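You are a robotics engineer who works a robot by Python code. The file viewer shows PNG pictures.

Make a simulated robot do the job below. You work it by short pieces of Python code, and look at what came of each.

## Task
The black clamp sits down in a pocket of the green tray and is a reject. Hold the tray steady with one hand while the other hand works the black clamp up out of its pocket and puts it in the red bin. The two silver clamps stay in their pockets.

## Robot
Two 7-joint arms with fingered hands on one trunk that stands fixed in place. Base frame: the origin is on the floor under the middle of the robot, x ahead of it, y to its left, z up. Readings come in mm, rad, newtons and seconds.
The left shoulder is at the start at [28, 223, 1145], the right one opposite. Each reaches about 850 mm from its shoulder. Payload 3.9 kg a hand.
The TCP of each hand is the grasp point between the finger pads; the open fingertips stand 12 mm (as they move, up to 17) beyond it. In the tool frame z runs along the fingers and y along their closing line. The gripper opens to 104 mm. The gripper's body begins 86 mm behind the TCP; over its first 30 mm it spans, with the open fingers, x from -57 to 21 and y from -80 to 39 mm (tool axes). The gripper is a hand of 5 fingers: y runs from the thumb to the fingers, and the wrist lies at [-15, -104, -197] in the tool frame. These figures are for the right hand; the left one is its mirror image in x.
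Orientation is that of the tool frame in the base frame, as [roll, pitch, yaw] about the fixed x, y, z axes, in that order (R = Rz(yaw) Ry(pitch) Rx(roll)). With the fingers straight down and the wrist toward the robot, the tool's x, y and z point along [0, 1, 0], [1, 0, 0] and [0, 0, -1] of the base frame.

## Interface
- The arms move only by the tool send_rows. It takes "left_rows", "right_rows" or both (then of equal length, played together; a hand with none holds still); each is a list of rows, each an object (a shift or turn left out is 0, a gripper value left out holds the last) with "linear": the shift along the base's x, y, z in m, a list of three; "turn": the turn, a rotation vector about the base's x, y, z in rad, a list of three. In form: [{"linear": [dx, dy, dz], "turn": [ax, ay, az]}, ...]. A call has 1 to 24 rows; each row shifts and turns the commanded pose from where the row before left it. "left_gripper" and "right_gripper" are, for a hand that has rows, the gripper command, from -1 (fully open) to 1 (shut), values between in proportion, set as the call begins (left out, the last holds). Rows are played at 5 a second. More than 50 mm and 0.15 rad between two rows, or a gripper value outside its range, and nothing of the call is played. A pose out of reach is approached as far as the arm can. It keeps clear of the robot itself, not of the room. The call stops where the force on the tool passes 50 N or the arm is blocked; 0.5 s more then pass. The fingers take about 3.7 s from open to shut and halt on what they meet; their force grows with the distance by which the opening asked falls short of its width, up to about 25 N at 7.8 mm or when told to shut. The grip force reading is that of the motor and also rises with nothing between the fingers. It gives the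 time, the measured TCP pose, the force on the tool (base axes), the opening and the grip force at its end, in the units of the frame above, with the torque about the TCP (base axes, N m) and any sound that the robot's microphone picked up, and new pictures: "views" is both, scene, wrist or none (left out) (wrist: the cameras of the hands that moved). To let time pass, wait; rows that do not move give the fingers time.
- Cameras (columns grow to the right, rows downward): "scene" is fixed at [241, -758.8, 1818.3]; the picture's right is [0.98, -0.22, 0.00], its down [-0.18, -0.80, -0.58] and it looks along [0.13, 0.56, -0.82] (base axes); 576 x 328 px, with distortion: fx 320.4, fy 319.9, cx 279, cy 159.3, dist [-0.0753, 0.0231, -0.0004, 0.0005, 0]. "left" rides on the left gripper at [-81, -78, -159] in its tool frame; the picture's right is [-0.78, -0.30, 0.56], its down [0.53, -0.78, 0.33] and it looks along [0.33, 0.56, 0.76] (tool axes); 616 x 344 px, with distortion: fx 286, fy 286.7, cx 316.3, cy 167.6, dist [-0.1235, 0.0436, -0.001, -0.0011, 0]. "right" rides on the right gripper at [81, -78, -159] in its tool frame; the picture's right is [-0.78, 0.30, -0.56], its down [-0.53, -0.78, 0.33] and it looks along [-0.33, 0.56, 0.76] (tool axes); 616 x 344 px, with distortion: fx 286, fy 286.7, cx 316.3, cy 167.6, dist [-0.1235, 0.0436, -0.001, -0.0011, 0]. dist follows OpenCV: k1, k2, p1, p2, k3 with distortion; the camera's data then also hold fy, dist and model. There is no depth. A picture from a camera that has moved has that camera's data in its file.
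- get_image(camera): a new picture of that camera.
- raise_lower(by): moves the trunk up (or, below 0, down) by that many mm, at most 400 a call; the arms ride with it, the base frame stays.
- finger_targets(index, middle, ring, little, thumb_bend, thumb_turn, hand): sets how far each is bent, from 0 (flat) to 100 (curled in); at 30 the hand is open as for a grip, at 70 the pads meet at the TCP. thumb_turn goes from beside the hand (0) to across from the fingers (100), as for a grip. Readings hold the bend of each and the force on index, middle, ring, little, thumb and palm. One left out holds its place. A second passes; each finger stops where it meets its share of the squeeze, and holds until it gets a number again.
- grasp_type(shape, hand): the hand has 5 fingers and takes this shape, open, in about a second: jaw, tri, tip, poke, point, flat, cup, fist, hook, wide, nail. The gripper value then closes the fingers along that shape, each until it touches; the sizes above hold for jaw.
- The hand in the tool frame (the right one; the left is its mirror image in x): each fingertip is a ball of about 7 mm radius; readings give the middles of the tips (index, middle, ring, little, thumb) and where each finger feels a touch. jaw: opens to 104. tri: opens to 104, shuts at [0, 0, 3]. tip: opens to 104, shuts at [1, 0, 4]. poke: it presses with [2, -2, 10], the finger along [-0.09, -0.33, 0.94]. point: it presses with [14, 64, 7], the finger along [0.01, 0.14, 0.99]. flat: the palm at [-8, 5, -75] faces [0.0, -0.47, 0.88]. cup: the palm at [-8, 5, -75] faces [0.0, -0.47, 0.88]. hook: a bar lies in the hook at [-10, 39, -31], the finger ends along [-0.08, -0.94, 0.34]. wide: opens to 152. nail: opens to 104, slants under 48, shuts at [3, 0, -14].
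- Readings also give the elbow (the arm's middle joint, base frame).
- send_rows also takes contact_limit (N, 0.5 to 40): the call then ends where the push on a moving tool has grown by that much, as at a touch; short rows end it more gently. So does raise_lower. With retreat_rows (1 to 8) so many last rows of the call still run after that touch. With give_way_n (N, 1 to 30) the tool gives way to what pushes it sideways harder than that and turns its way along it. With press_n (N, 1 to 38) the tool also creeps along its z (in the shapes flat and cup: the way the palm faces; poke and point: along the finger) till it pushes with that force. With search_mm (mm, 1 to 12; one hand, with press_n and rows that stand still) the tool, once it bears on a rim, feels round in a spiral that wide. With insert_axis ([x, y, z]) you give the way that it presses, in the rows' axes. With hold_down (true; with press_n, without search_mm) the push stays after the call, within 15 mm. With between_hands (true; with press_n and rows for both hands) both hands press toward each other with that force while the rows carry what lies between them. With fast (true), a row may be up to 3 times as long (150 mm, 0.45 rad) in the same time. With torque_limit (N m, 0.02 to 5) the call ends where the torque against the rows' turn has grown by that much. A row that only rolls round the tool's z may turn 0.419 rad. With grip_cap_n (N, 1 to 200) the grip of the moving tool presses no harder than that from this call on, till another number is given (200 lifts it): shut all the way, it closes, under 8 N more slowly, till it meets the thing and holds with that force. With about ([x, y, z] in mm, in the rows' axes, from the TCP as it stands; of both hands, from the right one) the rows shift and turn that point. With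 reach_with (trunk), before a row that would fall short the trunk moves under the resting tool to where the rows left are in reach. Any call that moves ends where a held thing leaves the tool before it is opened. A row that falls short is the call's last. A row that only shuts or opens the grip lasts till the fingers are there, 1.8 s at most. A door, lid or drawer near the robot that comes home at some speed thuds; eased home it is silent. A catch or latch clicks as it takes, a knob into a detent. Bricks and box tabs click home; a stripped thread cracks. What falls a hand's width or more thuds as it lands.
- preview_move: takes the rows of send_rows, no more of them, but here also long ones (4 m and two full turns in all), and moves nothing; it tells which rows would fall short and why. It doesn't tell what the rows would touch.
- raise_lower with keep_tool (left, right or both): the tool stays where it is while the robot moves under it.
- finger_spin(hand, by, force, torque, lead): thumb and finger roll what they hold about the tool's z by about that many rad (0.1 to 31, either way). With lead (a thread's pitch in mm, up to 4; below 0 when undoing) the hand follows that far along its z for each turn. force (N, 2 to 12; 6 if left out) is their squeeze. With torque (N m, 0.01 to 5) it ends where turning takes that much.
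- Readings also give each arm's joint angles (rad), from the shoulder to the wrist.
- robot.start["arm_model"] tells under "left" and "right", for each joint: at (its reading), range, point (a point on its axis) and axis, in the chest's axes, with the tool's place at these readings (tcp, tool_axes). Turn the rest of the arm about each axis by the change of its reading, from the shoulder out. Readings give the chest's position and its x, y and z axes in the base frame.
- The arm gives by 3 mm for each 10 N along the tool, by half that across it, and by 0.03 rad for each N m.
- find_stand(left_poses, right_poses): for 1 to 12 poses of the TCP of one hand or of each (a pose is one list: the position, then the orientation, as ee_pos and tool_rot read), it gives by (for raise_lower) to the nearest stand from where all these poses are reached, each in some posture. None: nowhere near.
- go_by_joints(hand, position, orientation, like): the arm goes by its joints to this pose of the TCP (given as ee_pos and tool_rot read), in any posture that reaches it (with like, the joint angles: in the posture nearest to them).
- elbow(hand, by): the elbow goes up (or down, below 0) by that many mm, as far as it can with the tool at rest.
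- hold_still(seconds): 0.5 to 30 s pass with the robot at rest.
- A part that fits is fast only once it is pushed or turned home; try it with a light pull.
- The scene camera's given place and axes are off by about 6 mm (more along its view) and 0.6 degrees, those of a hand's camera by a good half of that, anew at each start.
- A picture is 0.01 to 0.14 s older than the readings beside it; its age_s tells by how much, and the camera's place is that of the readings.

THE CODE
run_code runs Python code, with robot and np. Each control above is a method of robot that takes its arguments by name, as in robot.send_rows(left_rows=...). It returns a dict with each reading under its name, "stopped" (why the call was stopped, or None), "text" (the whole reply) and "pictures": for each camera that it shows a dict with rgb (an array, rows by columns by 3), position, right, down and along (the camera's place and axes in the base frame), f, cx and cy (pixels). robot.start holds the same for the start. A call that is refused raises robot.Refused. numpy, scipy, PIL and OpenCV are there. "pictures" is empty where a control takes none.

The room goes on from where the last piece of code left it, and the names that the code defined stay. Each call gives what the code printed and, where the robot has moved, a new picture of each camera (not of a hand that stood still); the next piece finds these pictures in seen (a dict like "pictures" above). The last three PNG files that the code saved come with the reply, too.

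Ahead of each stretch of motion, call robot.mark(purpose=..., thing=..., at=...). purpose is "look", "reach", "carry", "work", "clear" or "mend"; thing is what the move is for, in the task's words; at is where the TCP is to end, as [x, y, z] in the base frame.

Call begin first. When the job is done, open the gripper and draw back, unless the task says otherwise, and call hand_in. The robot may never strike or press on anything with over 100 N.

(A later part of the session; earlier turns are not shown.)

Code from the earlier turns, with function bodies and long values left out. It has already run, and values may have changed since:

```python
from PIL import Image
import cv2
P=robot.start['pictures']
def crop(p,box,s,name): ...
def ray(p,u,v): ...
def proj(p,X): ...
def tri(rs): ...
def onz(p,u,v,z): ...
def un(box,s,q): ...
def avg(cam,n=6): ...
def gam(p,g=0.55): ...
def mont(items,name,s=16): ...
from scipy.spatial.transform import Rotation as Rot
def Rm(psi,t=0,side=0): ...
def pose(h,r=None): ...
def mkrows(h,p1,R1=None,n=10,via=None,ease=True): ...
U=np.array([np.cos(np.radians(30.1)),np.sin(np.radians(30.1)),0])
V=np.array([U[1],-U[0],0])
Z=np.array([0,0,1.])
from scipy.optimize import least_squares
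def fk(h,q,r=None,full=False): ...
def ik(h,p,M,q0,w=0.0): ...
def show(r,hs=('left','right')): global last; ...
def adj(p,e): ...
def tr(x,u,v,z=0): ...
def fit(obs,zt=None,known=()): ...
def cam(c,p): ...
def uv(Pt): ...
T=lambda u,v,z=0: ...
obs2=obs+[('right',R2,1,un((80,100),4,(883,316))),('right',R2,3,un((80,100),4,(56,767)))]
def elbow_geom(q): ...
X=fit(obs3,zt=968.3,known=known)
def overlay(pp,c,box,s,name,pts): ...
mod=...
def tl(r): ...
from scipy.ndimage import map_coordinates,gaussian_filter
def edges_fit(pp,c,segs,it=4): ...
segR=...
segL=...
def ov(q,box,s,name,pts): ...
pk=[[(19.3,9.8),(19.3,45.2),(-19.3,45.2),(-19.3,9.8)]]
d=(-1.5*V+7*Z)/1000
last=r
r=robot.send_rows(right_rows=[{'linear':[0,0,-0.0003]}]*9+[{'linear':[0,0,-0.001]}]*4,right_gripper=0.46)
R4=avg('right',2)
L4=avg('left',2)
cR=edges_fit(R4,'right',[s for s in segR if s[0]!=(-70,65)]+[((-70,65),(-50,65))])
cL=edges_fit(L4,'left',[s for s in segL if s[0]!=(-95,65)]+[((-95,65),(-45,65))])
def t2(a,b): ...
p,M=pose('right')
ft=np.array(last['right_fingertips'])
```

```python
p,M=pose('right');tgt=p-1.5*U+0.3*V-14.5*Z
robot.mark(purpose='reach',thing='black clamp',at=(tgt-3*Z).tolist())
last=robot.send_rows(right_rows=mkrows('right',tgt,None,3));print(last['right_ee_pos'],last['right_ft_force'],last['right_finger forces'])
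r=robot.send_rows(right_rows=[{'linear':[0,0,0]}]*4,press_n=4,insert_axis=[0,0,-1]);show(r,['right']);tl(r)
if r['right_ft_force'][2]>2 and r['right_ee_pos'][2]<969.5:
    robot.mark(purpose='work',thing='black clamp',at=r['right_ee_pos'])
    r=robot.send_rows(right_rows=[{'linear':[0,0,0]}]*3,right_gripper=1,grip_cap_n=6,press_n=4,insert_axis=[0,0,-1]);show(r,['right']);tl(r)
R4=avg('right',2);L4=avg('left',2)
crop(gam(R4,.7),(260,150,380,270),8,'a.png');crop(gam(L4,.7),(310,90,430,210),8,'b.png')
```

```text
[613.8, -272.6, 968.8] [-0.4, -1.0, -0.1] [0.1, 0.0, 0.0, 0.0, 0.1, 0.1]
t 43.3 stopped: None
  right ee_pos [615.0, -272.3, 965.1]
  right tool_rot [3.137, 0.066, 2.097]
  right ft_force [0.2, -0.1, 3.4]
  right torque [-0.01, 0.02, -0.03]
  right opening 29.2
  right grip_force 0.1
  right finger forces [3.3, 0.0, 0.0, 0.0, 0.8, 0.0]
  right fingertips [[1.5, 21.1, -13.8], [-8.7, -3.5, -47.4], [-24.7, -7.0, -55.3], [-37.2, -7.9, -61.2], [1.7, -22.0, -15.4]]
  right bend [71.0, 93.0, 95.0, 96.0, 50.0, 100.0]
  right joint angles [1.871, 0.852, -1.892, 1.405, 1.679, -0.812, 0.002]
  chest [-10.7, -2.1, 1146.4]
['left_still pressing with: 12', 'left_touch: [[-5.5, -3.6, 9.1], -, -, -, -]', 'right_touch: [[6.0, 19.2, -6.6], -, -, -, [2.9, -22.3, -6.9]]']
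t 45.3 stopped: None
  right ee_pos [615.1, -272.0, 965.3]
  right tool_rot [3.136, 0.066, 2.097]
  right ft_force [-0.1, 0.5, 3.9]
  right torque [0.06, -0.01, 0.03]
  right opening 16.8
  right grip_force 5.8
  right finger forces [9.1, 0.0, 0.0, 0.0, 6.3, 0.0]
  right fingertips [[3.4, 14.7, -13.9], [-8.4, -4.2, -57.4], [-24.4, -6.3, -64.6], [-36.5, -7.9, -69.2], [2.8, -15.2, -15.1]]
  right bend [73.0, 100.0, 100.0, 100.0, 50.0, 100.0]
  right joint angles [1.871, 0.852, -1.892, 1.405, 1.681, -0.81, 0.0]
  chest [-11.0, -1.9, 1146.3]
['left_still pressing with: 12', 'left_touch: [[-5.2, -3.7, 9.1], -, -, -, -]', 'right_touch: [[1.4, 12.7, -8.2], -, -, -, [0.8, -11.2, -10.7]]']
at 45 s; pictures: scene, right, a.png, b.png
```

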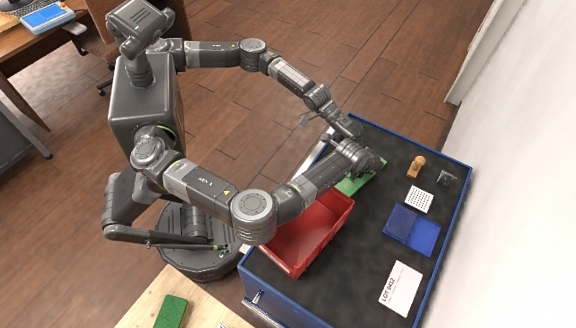

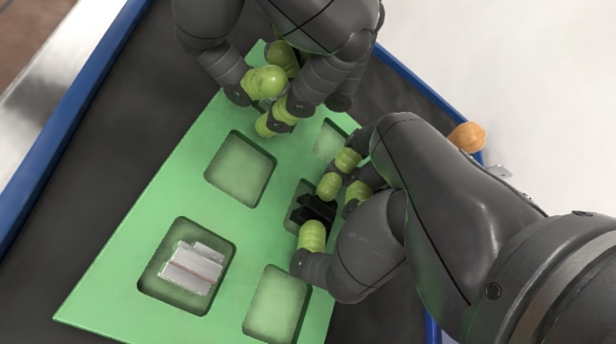

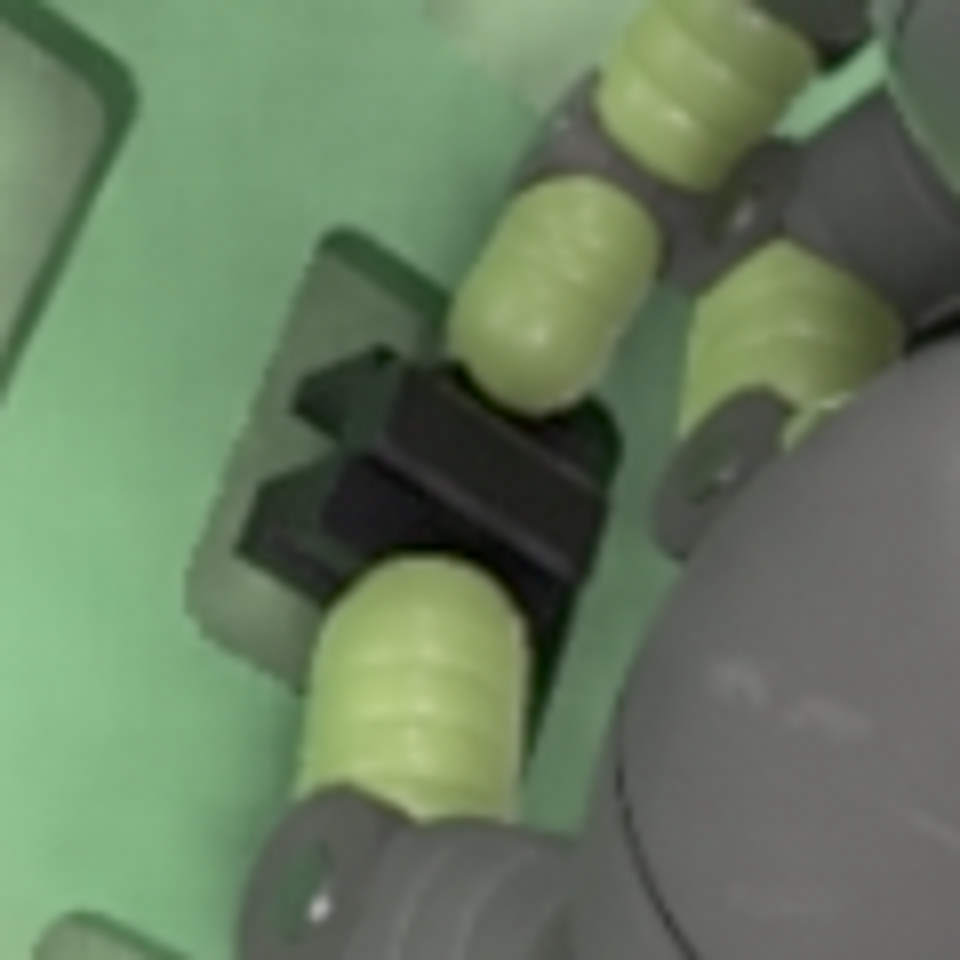

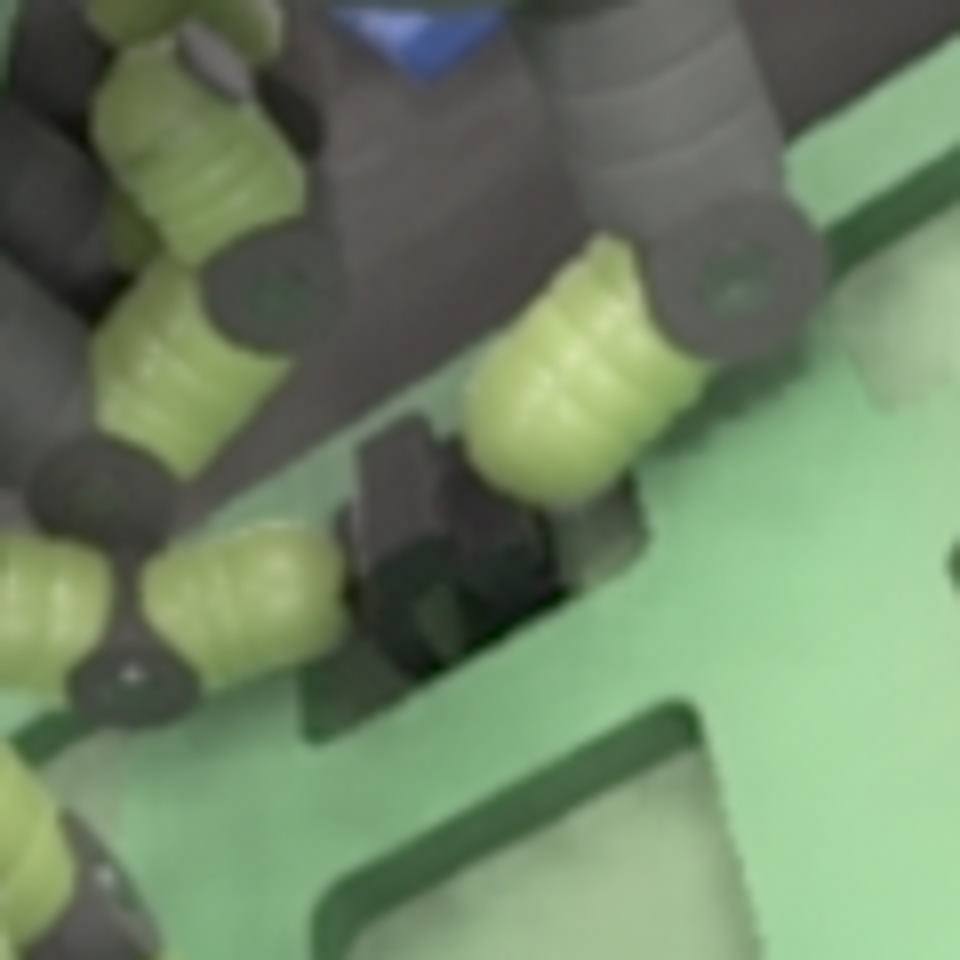

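```python
p,M=pose('right')
robot.mark(purpose='work',thing='black clamp (up out of its pocket)',at=(p+28*Z).tolist())
r=robot.send_rows(right_rows=[{'linear':[0,0,z/1000]} for z in (2,4,6,8,8)]);show(r,['right']);tl(r);print(r['left_ft_force'])
R4=avg('right',2);L4=avg('left',2)
crop(gam(R4,.7),(260,150,380,270),8,'a.png');crop(gam(L4,.7),(290,70,410,190),8,'b.png')
```

```text
t 46.8 stopped: None
  right ee_pos [613.8, -272.2, 988.6]
  right tool_rot [3.141, 0.073, 2.099]
  right ft_force [0.0, -0.2, -0.9]
  right torque [-0.02, 0.0, 0.01]
  right opening 15.8
  right grip_force 5.8
  right finger forces [4.8, 0.0, 0.0, 0.0, 4.8, 0.0]
  right fingertips [[3.3, 14.9, -13.3], [-9.4, -2.9, -59.4], [-25.2, -3.6, -65.4], [-37.7, -5.7, -71.4], [2.8, -15.2, -15.1]]
  right bend [73.0, 100.0, 100.0, 100.0, 50.0, 100.0]
  right joint angles [1.906, 0.852, -1.866, 1.403, 1.689, -0.871, -0.003]
  chest [-10.3, -2.4, 1146.3]
['left_still pressing with: 12', 'left_touch: [[-5.7, -4.4, 7.6], -, -, -, -]', 'right_touch: [[-1.9, 9.4, -7.3], -, -, -, [-1.0, -11.3, -8.5]]']
[0.5, -1.7, 12.8]
at 47 s; pictures: scene, right, a.png, b.png
```

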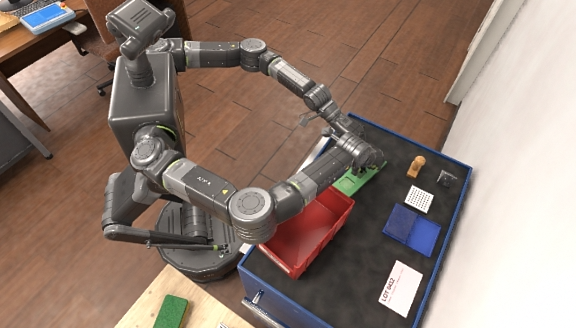

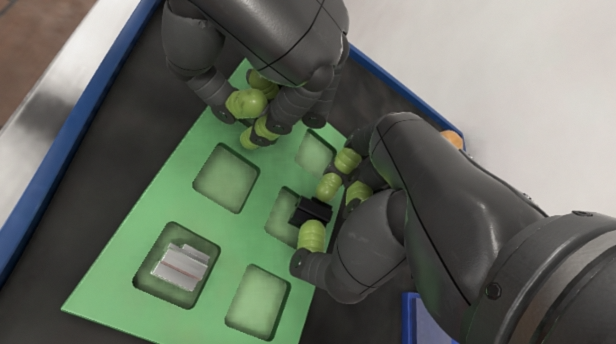

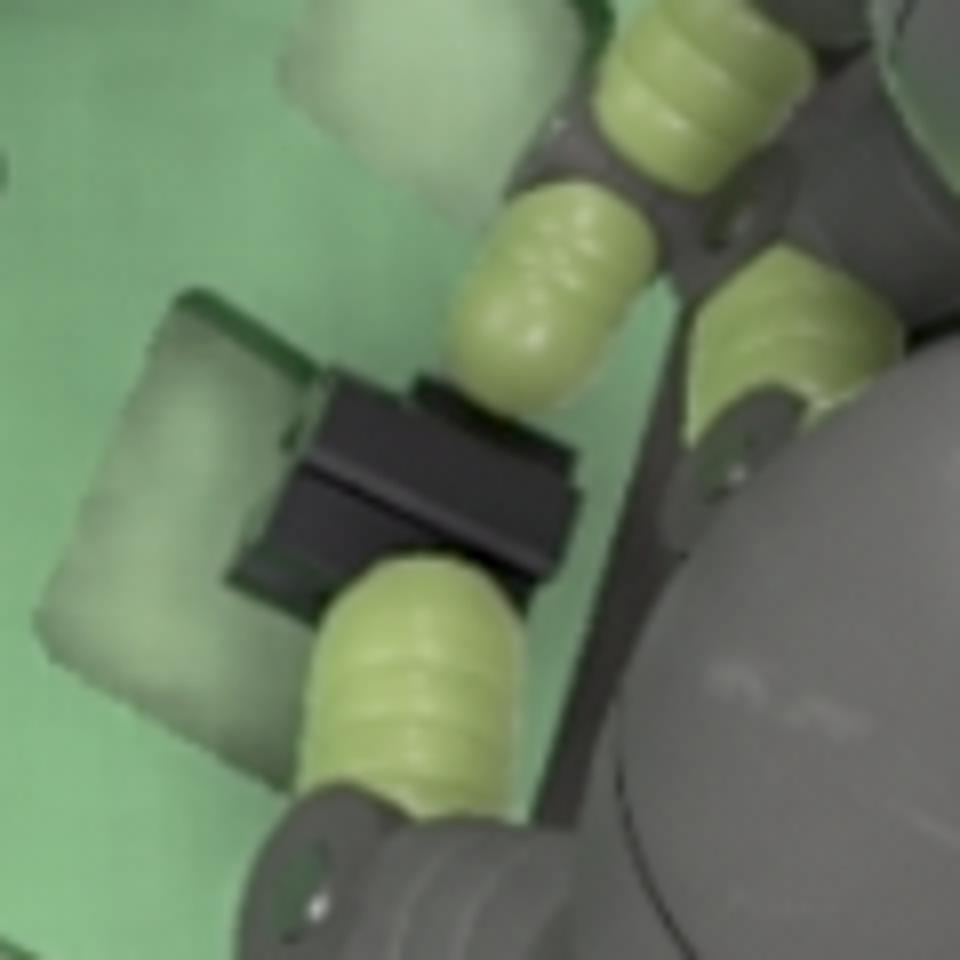

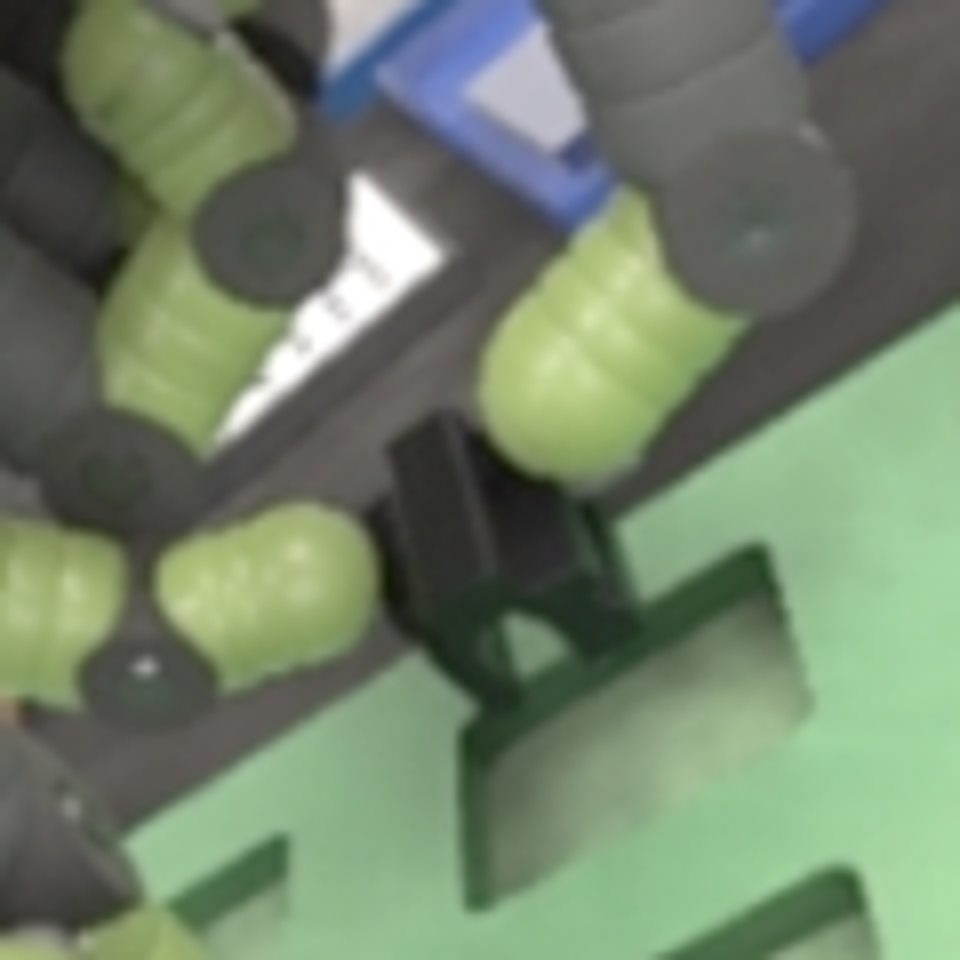

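```python
from scipy.interpolate import CubicSpline
def bez(h,ctrl,R1,n):
    p0,R0=pose(h);Pn=[p0]+[np.array(c,float) for c in ctrl]
    def B(s):
        Q=Pn
        while len(Q)>1: Q=[(1-s)*a+s*b for a,b in zip(Q[:-1],Q[1:])]
        return Q[0]
    ss=np.linspace(0,1,200);pp=np.array([B(s) for s in ss]);d=np.r_[0,np.cumsum(np.linalg.norm(np.diff(pp,axis=0),axis=1))];d/=d[-1]
    t=np.linspace(0,1,n+1);s=0.3*t+0.7*(3*t**2-2*t**3);pts=np.array([B(a) for a in np.interp(s,d,ss)])
    rv=np.zeros(3) if R1 is None else Rot.from_matrix(R1@R0.T).as_rotvec()
    return [{'linear':((pts[i+1]-pts[i])/1000).tolist(),'turn':(rv*(s[i+1]-s[i])).tolist()} for i in range(n)],pts,[Rot.from_rotvec(rv*a).as_matrix()@R0 for a in s]
RB=Rm(36);pB=np.array([362,-426,1110.])
rr,pts,Ms=bez('right',[[620,-285,1160],[450,-380,1165],pB],RB,18)
q=np.array(last['right_joint angles'])
extra=[pB-[0,0,45],pB-[0,0,90],pB-[0,0,130],pB-[22,22,125],pB-[45,45,125]]
for a,Mm in zip(list(pts)+extra,Ms+[RB]*5):
    q,e=ik('right',a,Mm,q);print(a.round(),uv(a)[0],q.round(2),elbow_geom(q)[0].round(),round(e,3))
print(robot.preview_move(right_rows=rr+[{'linear':[0,0,-.13]},{'linear':[-.045,-.045,0.005]},{'linear':[0,0,.17]}])['text'])
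```

```text
[ 614. -272.  989.] -2.4 [ 1.9   0.86 -1.87  1.41  1.69 -0.87 -0.  ] [ 252. -458. 1200.] 0.0
[ 614. -273.  997.] -2.6 [ 1.92  0.86 -1.86  1.4   1.7  -0.89 -0.02] [ 251. -458. 1203.] 0.0
[ 614. -274. 1011.] -3.7 [ 1.93  0.86 -1.85  1.39  1.72 -0.91 -0.03] [ 250. -458. 1207.] 0.0
[ 612. -277. 1028.] -6.5 [ 1.96  0.86 -1.83  1.38  1.75 -0.95 -0.05] [ 248. -459. 1213.] 0.0
[ 608. -281. 1048.] -12.1 [ 1.99  0.87 -1.82  1.37  1.77 -1.   -0.08] [ 244. -460. 1219.] 0.0
[ 600. -287. 1069.] -21.9 [ 2.03  0.88 -1.8   1.37  1.8  -1.04 -0.1 ] [ 237. -464. 1225.] 0.0
[ 588. -296. 1090.] -36.8 [ 2.06  0.91 -1.79  1.39  1.82 -1.1  -0.11] [ 227. -471. 1231.] 0.0
[ 571. -307. 1108.] -57.0 [ 2.11  0.96 -1.77  1.42  1.84 -1.15 -0.13] [ 214. -480. 1234.] 0.0
[ 550. -320. 1123.] -81.4 [ 2.15  1.01 -1.76  1.46  1.85 -1.2  -0.14] [ 197. -491. 1234.] 0.0
[ 527. -334. 1133.] -108.6 [ 2.18  1.08 -1.75  1.51  1.87 -1.25 -0.15] [ 178. -503. 1231.] 0.0
[ 502. -349. 1139.] -137.1 [ 2.21  1.15 -1.74  1.57  1.88 -1.29 -0.16] [ 158. -515. 1224.] 0.0
[ 478. -363. 1141.] -165.5 [ 2.24  1.23 -1.73  1.62  1.89 -1.33 -0.17] [ 137. -525. 1215.] 0.0
[ 454. -376. 1140.] -192.9 [ 2.27  1.3  -1.72  1.67  1.9  -1.37 -0.19] [ 117. -534. 1205.] 0.0
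[ 432. -389. 1137.] -218.4 [ 2.28  1.37 -1.71  1.72  1.9  -1.41 -0.2 ] [  98. -541. 1193.] 0.0
[ 411. -400. 1132.] -241.4 [ 2.3   1.44 -1.7   1.76  1.91 -1.44 -0.22] [  80. -546. 1181.] 0.0
[ 394. -409. 1126.] -261.1 [ 2.31  1.5  -1.69  1.79  1.92 -1.47 -0.25] [  65. -549. 1169.] 0.0
[ 380. -417. 1120.] -277.3 [ 2.31  1.55 -1.69  1.82  1.92 -1.49 -0.27] [  52. -550. 1159.] 0.0
[ 369. -422. 1114.] -289.5 [ 2.31  1.59 -1.68  1.84  1.92 -1.5  -0.28] [  42. -551. 1151.] 0.0
[ 362. -426. 1110.] -297.3 [ 2.31  1.62 -1.68  1.85  1.92 -1.51 -0.29] [  35. -552. 1146.] 0.0
[ 362. -426. 1065.] -297.3 [ 2.26  1.68 -1.75  1.92  1.88 -1.4  -0.33] [  18. -551. 1131.] 0.0
[ 362. -426. 1020.] -297.3 [ 2.21  1.74 -1.83  1.96  1.84 -1.29 -0.38] [   3. -550. 1121.] 0.0
[ 362. -426.  980.] -297.3 [ 2.16  1.77 -1.91  1.99  1.81 -1.18 -0.42] [  -6. -548. 1116.] 0.0
[ 340. -448.  985.] -327.4 [ 2.18  1.85 -1.87  1.97  1.83 -1.26 -0.49] [ -28. -544. 1103.] 0.0
[ 317. -471.  985.] -358.8 [ 2.18  1.92 -1.83  1.95  1.85 -1.33 -0.57] [ -48. -538. 1091.] 0.0
every row is in reach
right fingertips at the last pose, as now bent (base frame): [[328.0, -461.0, 1170.0], [321.0, -481.0, 1216.0], [329.0, -494.0, 1222.0], [335.0, -505.0, 1228.0], [303.0, -479.0, 1172.0]]
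at 47 s; pictures: scene
```

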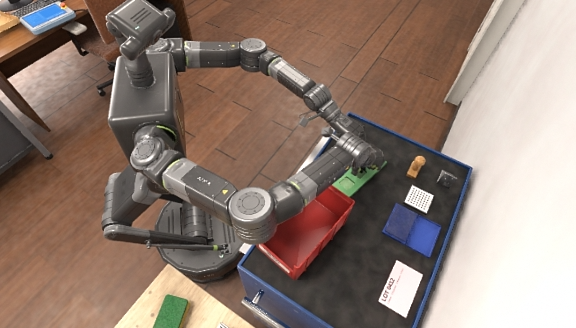

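```python
robot.mark(purpose='carry',thing='black clamp to the red bin',at=[362,-426,978])
r=robot.send_rows(right_rows=rr);show(r,['right']);tl(r);print(r['left_ft_force'],r['right_elbow'])
R5=avg('right',1);S5=avg('scene',1)
crop(R5,(0,0,616,344),2,'a.png');crop(S5,(180,110,420,320),4,'b.png')
```

```text
t 51.0 stopped: None
  right ee_pos [361.2, -426.2, 1110.7]
  right tool_rot [-3.141, 0.001, 2.199]
  right ft_force [-0.6, 0.1, 0.1]
  right torque [0.0, 0.0, -0.02]
  right opening 16.5
  right grip_force 5.7
  right finger forces [5.9, 0.0, 0.0, 0.0, 5.9, 0.0]
  right fingertips [[2.4, 15.4, -13.7], [-9.4, -2.9, -59.4], [-25.2, -3.6, -65.4], [-37.7, -5.7, -71.4], [2.8, -15.2, -15.1]]
  right bend [73.0, 100.0, 100.0, 100.0, 50.0, 100.0]
  right joint angles [2.255, 1.606, -1.621, 1.854, 1.922, -1.51, -0.286]
  chest [-11.8, -2.5, 1147.1]
['left_still pressing with: 12', 'left_touch: [[-6.1, -4.8, 8.4], -, -, -, -]', 'right_touch: [[-0.6, 10.2, -8.4], -, -, -, [-1.5, -10.5, -8.0]]']
[-1.5, 1.3, 11.1] [32.6, -550.8, 1150.9]
at 51 s; pictures: scene, right, a.png, b.png
```

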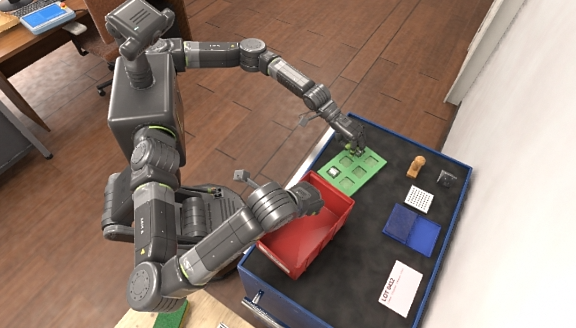

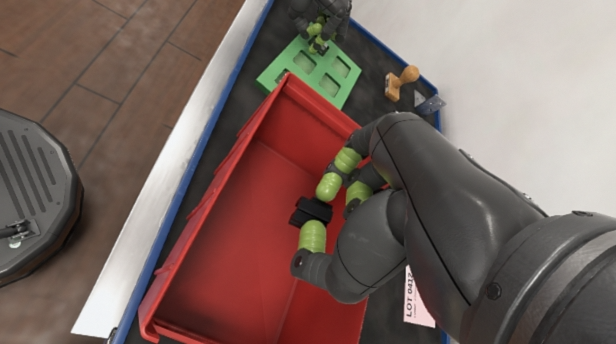

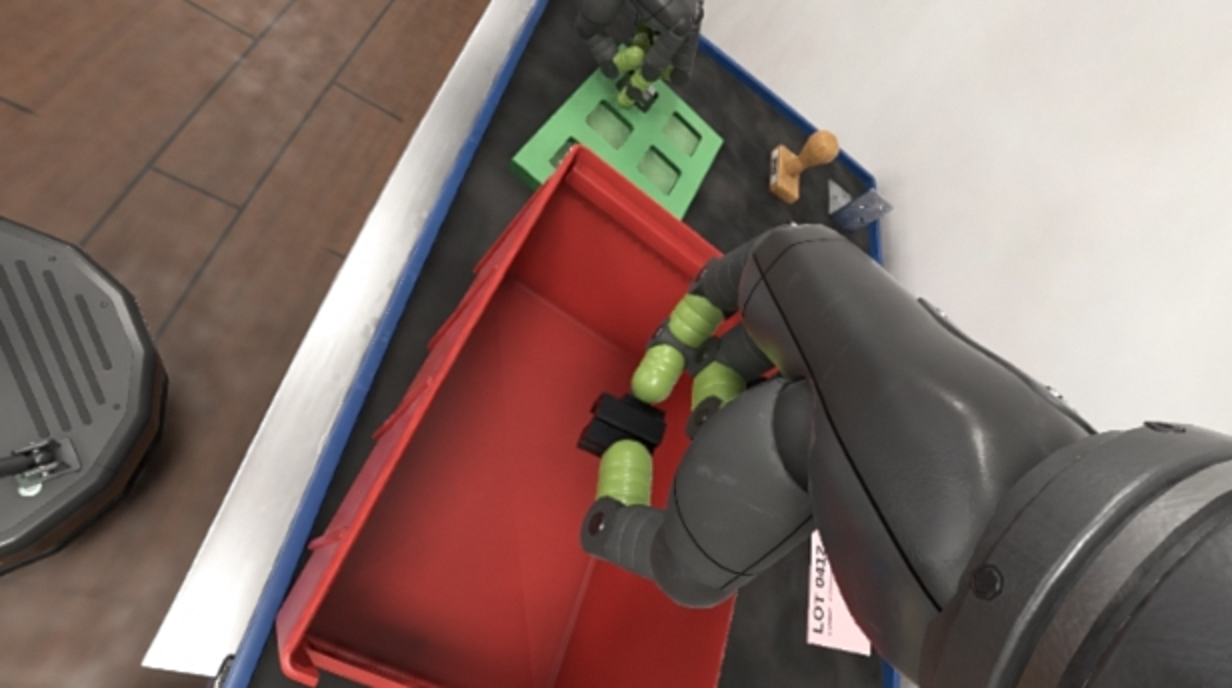

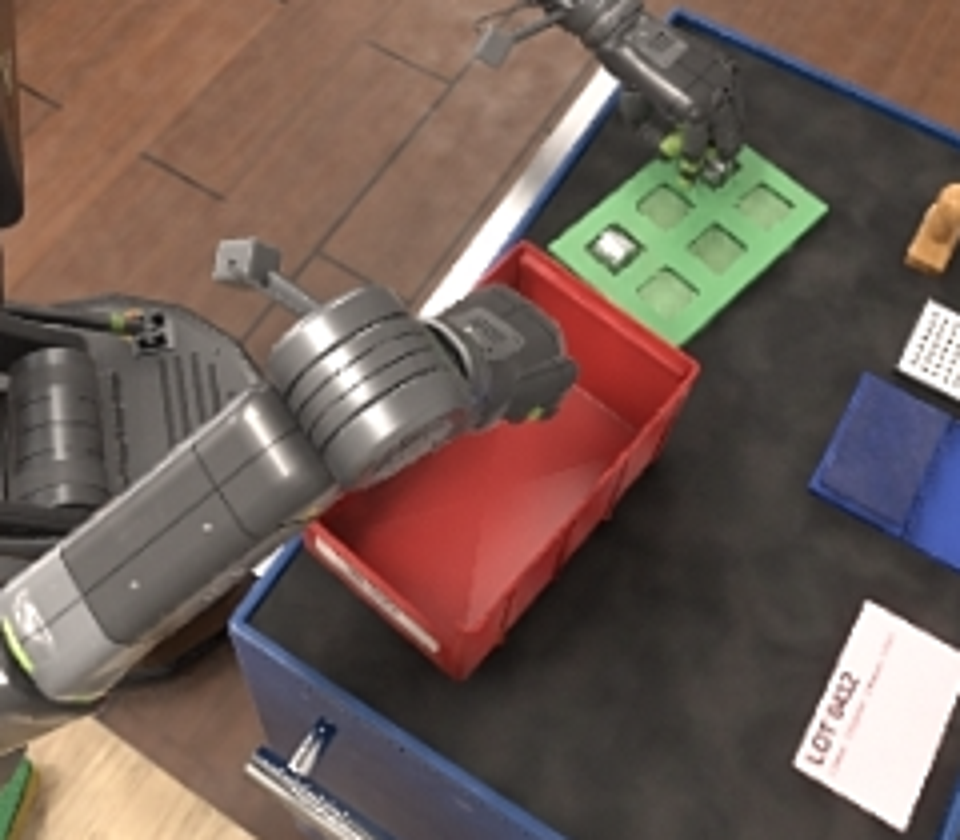

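```python
X=fit(obs2,zt=971)
sc=cam('scene',S5);r5=cam('right',R5)
def t3(s,r_): return tri([ray(sc,*un((180,110),4,s)),ray(r5,*un((0,0),2,r_))])
print('back near corner',t3((523,238),(577,143)),'tray corner',t3((548,247),(511,159)))
p,M=pose('right')
tf=lambda Pt:(M.T@(Pt-p)).round()
for nm,q,z in [('near rim',(577,143),1082),('near rim front',(285,660),1082),('far rim',(722,686),1082),('far rim',(737,600),1082),('floor far',(560,686),962),('floor far',(595,560),962),('floor back',(515,280),962)]: print(nm,tf(onz(r5,*un((0,0),2,q),z)))
print('scene',[tf(onz(sc,*un((180,110),4,q),1082)) for q in [(523,238),(700,367),(478,632)]])
for z in (1030,1040,1050,1060,1070): print(z,'front wall top',[tf(onz(r5,*un((0,0),2,q),z)) for q in [(310,640),(440,686)]],[tf(onz(sc,*un((180,110),4,q),z)) for q in [(318,520),(445,635)]])
```

```text
[ 600.797 -247.668  970.642    0.526  200.345  129.931] 14.197318065609853 [0.835 1.003 0.65  0.003 0.648 0.517]
[[-0.316 -1.424 -1.374  0.005  0.001 -0.004]
 [ 1.292  1.589 -5.681  0.002 -0.     0.002]
 [-1.526  1.954  0.413 -0.004 -0.001  0.001]]
back near corner (array([ 433.441, -296.453, 1081.526]), [1.0, 1.0]) tray corner (array([ 480.732, -236.395,  966.484]), [0.6, 0.6])
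near rim [ 62. 133.  29.]
near rim front [ 61. -98.  29.]
far rim [-92. -60.  29.]
far rim [-90. -26.  29.]
floor far [-87. -77. 149.]
floor far [-83.  -7. 149.]
floor back [ 38. 128. 149.]
scene [array([ 63., 135.,  29.]), array([-86., 133.,  29.]), array([-87., -96.,  29.])]
1030 front wall top [array([ 50., -94.,  81.]), array([ -1., -93.,  81.])] [array([ 44., -94.,  81.]), array([-65., -97.,  81.])]
1040 front wall top [array([ 52., -94.,  71.]), array([  2., -93.,  71.])] [array([ 41., -97.,  71.]), array([-67., -99.,  71.])]
1050 front wall top [array([ 53., -93.,  61.]), array([  6., -92.,  61.])] [array([  38., -100.,   61.]), array([ -69., -102.,   61.])]
1060 front wall top [array([ 54., -93.,  51.]), array([  9., -92.,  51.])] [array([  35., -102.,   51.]), array([ -71., -104.,   51.])]
1070 front wall top [array([ 56., -92.,  41.]), array([ 13., -91.,  41.])] [array([  32., -105.,   41.]), array([ -72., -107.,   41.])]
at 51 s; pictures: none, as the robot has not moved
```

```python
robot.mark(purpose='carry',thing='black clamp into the red bin',at=[362,-426,968])
r=robot.send_rows(right_rows=mkrows('right',[362,-426,968],RB,10));show(r,['right']);tl(r);print(r['right_elbow'])
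if r['stopped'] is None:
    robot.mark(purpose='clear',thing='black clamp',at=[357,-430,990])
    r=robot.send_rows(right_rows=[{'linear':[0,0,0]}],right_gripper=0.28);last=r;tl(r)
    r=robot.send_rows(right_rows=mkrows('right',[358,-429,990],RB,3));show(r,['right']);tl(r)
R5=avg('right',1);S5=avg('scene',1)
crop(R5,(0,0,616,344),2,'a.png');crop(S5,(180,110,420,320),4,'b.png')
```

```text
t 54.3 stopped: None
  right ee_pos [363.6, -426.6, 970.1]
  right tool_rot [-3.141, 0.001, 2.199]
  right ft_force [-0.2, 0.0, 0.4]
  right torque [0.02, -0.03, 0.0]
  right opening 16.2
  right grip_force 5.9
  right finger forces [5.0, 0.1, 0.0, 0.1, 5.3, 0.1]
  right fingertips [[2.4, 15.4, -13.7], [-9.4, -2.9, -59.4], [-25.2, -3.6, -65.4], [-37.7, -5.7, -71.4], [2.6, -17.1, -13.9]]
  right bend [73.0, 100.0, 100.0, 100.0, 50.0, 100.0]
  right joint angles [2.114, 1.756, -1.902, 1.981, 1.799, -1.14, -0.424]
  chest [-12.4, -2.0, 1147.9]
['left_still pressing with: 12', 'left_touch: [[-6.3, -2.3, 9.3], -, -, -, -]', 'right_touch: [[-0.5, 9.5, -7.9], -, -, -, [-2.3, -11.0, -7.5]]']
[-6.6, -547.9, 1118.3]
['left_still pressing with: 12', 'left_touch: [[-6.3, -1.0, 9.3], -, -, -, -]']
t 57.0 stopped: None
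  right ee_pos [359.3, -429.4, 989.8]
  right tool_rot [-3.141, 0.001, 2.199]
  right ft_force [0.5, -0.5, 0.1]
  right torque [-0.01, 0.0, 0.0]
  right opening 37.2
  right grip_force 0.0
  right finger forces [0.0, 0.0, 0.0, 0.0, 0.1, 0.1]
  right fingertips [[1.7, 26.4, -14.0], [-8.8, -4.5, -46.8], [-24.8, -6.2, -55.2], [-36.3, -8.0, -62.0], [1.7, -26.1, -14.2]]
  right bend [66.0, 93.0, 95.0, 97.0, 45.0, 100.0]
  right joint angles [2.129, 1.763, -1.848, 1.981, 1.819, -1.206, -0.412]
  chest [-12.2, -2.5, 1147.9]
['left_still pressing with: 12', 'left_touch: [[-7.3, -5.8, 8.3], -, -, -, -]']
at 57 s; pictures: scene, right, a.png, b.png
```

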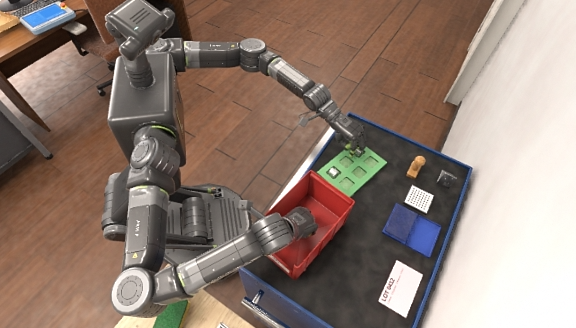

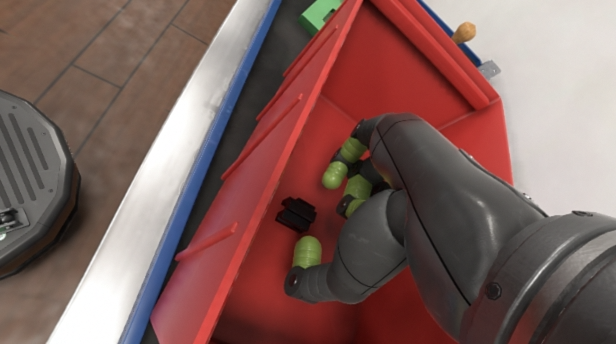

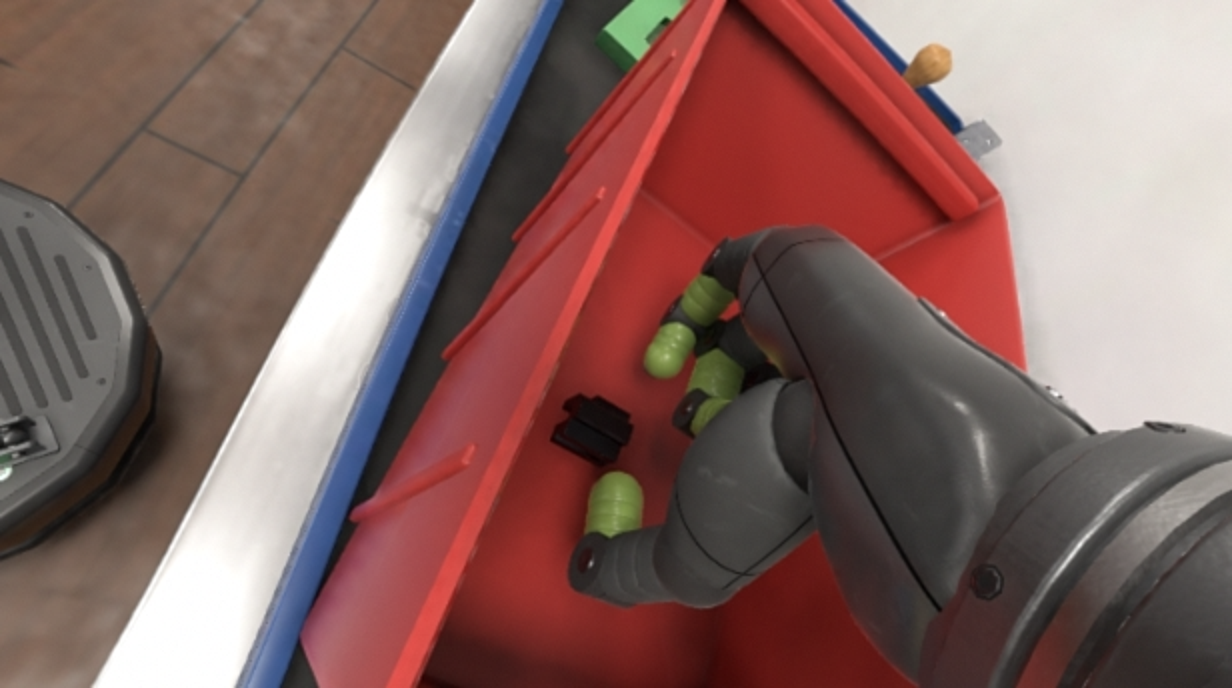

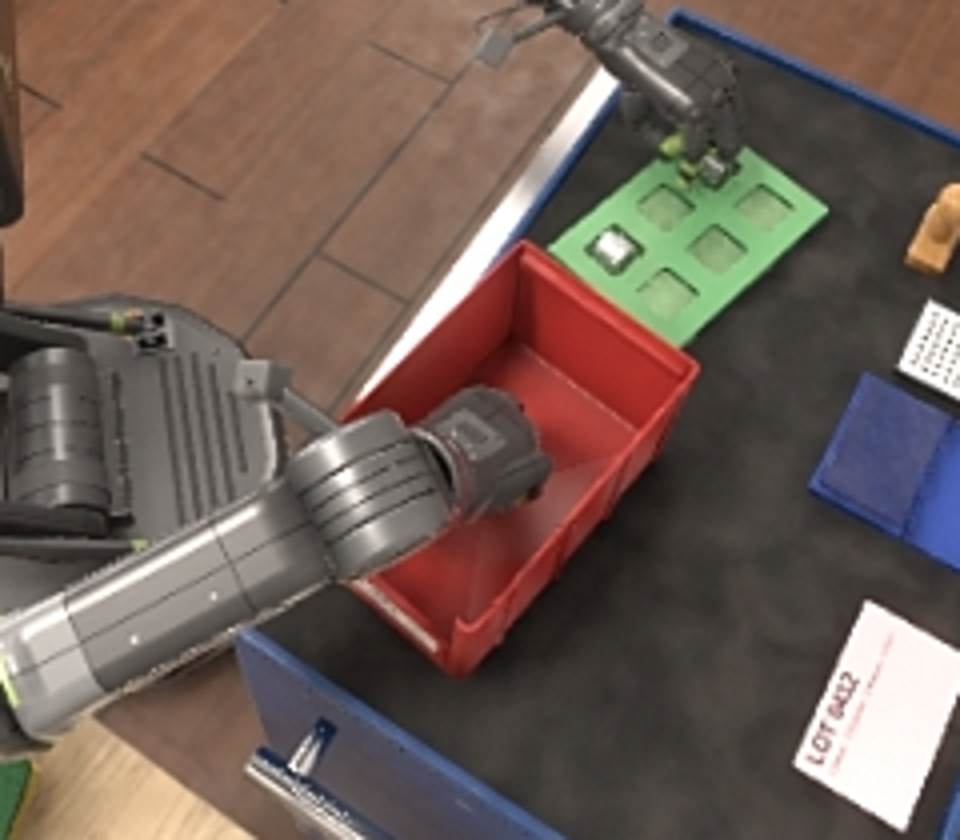

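```python
p,M=pose('right');d=np.array([np.cos(np.radians(226)),np.sin(np.radians(226)),0])
robot.mark(purpose='mend',thing='red bin (slide it back to its place)',at=(p+d*65).tolist())
r=robot.send_rows(right_rows=mkrows('right',p+d*65,None,13,ease=False),contact_limit=10);show(r,['right']);tl(r);print(r['right_elbow'])
S6=avg('scene',1)
a=Image.fromarray(P['scene']['rgb']).crop((220,150,380,310)).resize((800,800),Image.BICUBIC)
b=Image.fromarray(S6['rgb']).crop((220,150,380,310)).resize((800,800),Image.BICUBIC)
Image.fromarray(np.hstack([a,b])).save('a.png')
```

```text
t 60.2 stopped: None
  right ee_pos [311.5, -477.4, 989.6]
  right tool_rot [-3.139, -0.003, 2.197]
  right ft_force [-0.6, 0.3, -0.1]
  right torque [0.01, 0.02, -0.01]
  right opening 40.0
  right grip_force 0.0
  right finger forces [0.1, 0.0, 0.0, 0.0, 0.4, 0.0]
  right fingertips [[1.7, 26.4, -14.0], [-8.8, -4.5, -46.8], [-24.8, -6.2, -55.2], [-36.3, -8.0, -62.0], [1.1, -27.7, -14.4]]
  right bend [66.0, 93.0, 95.0, 97.0, 43.0, 100.0]
  right joint angles [2.182, 1.916, -1.812, 1.943, 1.852, -1.354, -0.569]
  chest [-13.6, -2.4, 1147.4]
['left_still pressing with: 12', 'left_touch: [[-2.8, 3.1, 10.1], -, -, -, -]', 'right_touch: [-, -, -, -, [-1.3, -57.5, -19.9]]']
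[-51.8, -537.3, 1092.7]
at 60 s; pictures: scene, right, a.png
```

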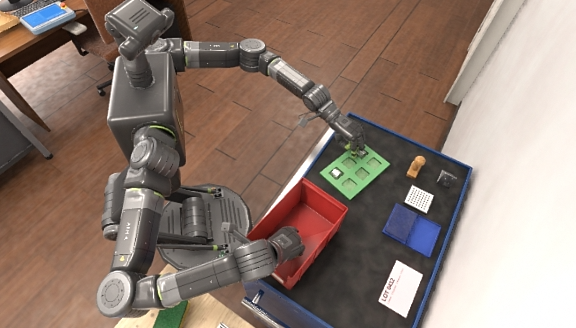

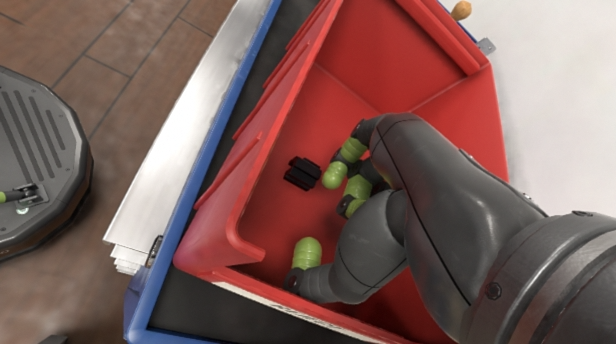

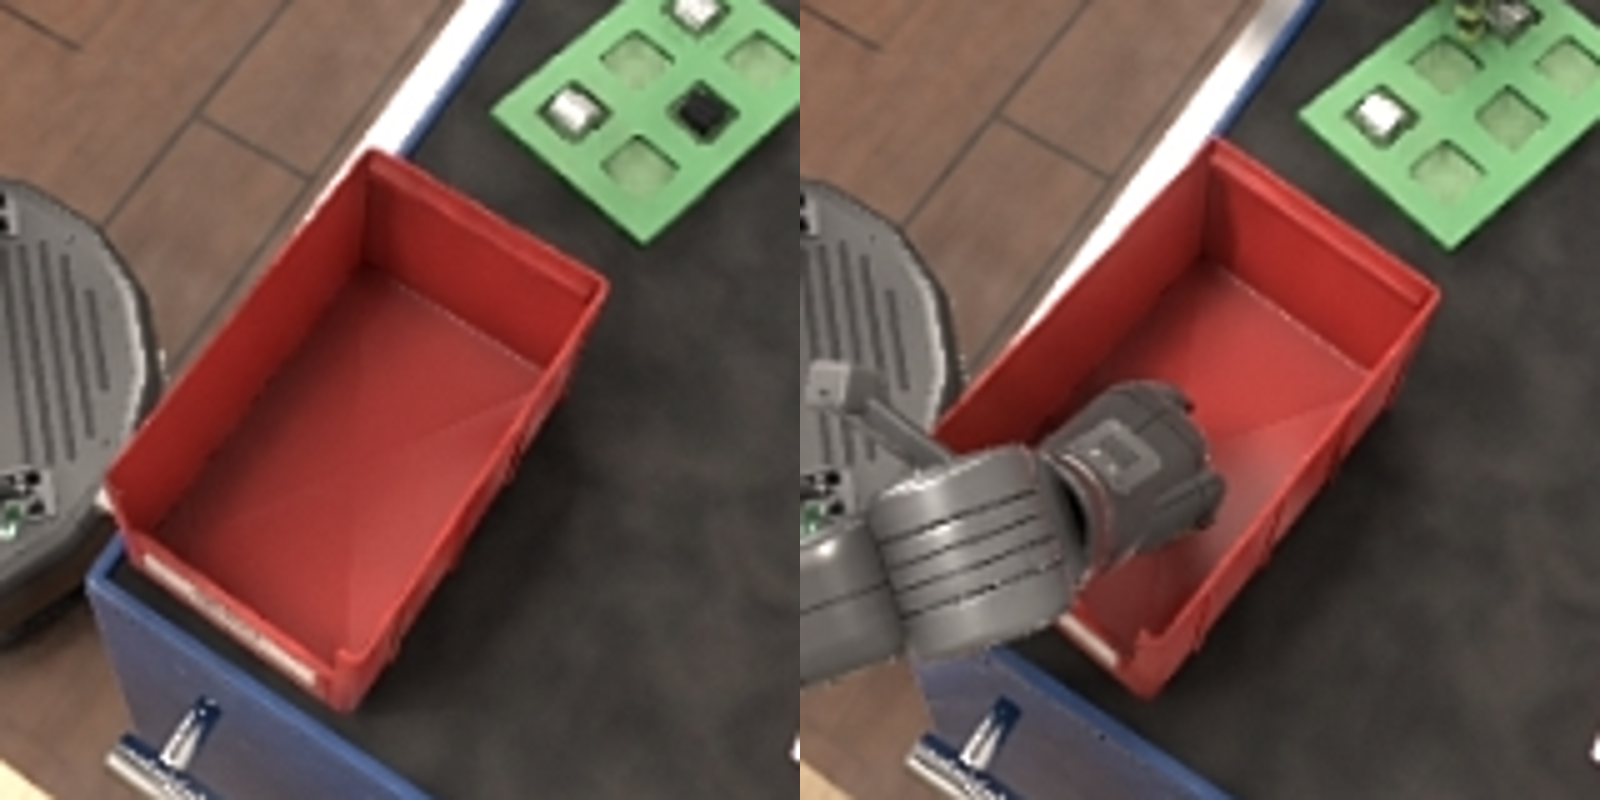

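```python
pr,_=pose('right');pl,_=pose('left');a=np.array([.79,.61,0])
er=pr+a*35+180*Z;el=pl-V*70-U*10+140*Z
rr,_,_=bez('right',[pr+a*35+45*Z,er],None,10);lr,_,_=bez('left',[pl+90*Z,el],None,10)
print(robot.preview_move(left_rows=lr,right_rows=rr)['text'].split('\n')[0])
robot.mark(purpose='clear',thing='red bin and green tray',at=er.tolist())
r=robot.send_rows(left_rows=lr,right_rows=rr,right_gripper=-1);last=r;tl(r)
r=robot.grasp_type(shape='jaw',hand='left');show(r);tl(r)
S7=avg('scene',1);R7=avg('right',1);L7=avg('left',1)
a_=Image.fromarray(P['scene']['rgb']).crop((230,105,480,328)).resize((750,669),Image.BICUBIC)
b_=Image.fromarray(S7['rgb']).crop((230,105,480,328)).resize((750,669),Image.BICUBIC)
Image.fromarray(np.hstack([a_,b_])).save('a.png');crop(R7,(100,0,500,344),3,'b.png');crop(L7,(300,120,616,344),3,'c.png')
```

```text
every row is in reach
[]
t 64.6 stopped: None
  left ee_pos [572.5, -151.6, 1109.4]
  left tool_rot [2.656, 0.0, 0.612]
  left ft_force [1.1, -0.1, 1.0]
  left torque [-0.05, 0.01, 0.01]
  left opening 93.2
  left grip_force 0.0
  left finger forces [0.0, 0.0, 0.1, 0.0, 0.1, 0.1]
  left fingertips [[-4.4, 49.9, 4.2], [10.7, 51.2, 4.6], [26.9, 51.9, 0.6], [43.2, 47.6, -15.0], [-0.5, -56.1, 3.1]]
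  left bend [35.0, 36.0, 36.0, 41.0, 35.0, 98.0]
  left joint angles [1.717, 0.234, -1.405, 1.415, 1.281, -0.672, 0.374]
  right ee_pos [340.9, -454.1, 1168.3]
  right tool_rot [-3.139, -0.004, 2.197]
  right ft_force [0.6, 0.6, -1.1]
  right torque [0.02, -0.01, -0.03]
  right opening 92.8
  right grip_force 0.0
  right finger forces [0.1, 0.0, 0.1, 0.0, 0.0, 0.0]
  right fingertips [[1.2, 59.2, 2.4], [-8.8, -4.5, -46.8], [-24.8, -6.2, -55.2], [-36.3, -8.0, -62.0], [0.6, -59.0, 1.2]]
  right bend [30.0, 93.0, 95.0, 97.0, 34.0, 97.0]
  right joint angles [2.353, 1.56, -1.536, 1.707, 1.962, -1.716, -0.309]
  chest [-11.4, -2.6, 1147.4]
[]
at 66 s; pictures: scene, right, left, a.png, b.png, c.png
```

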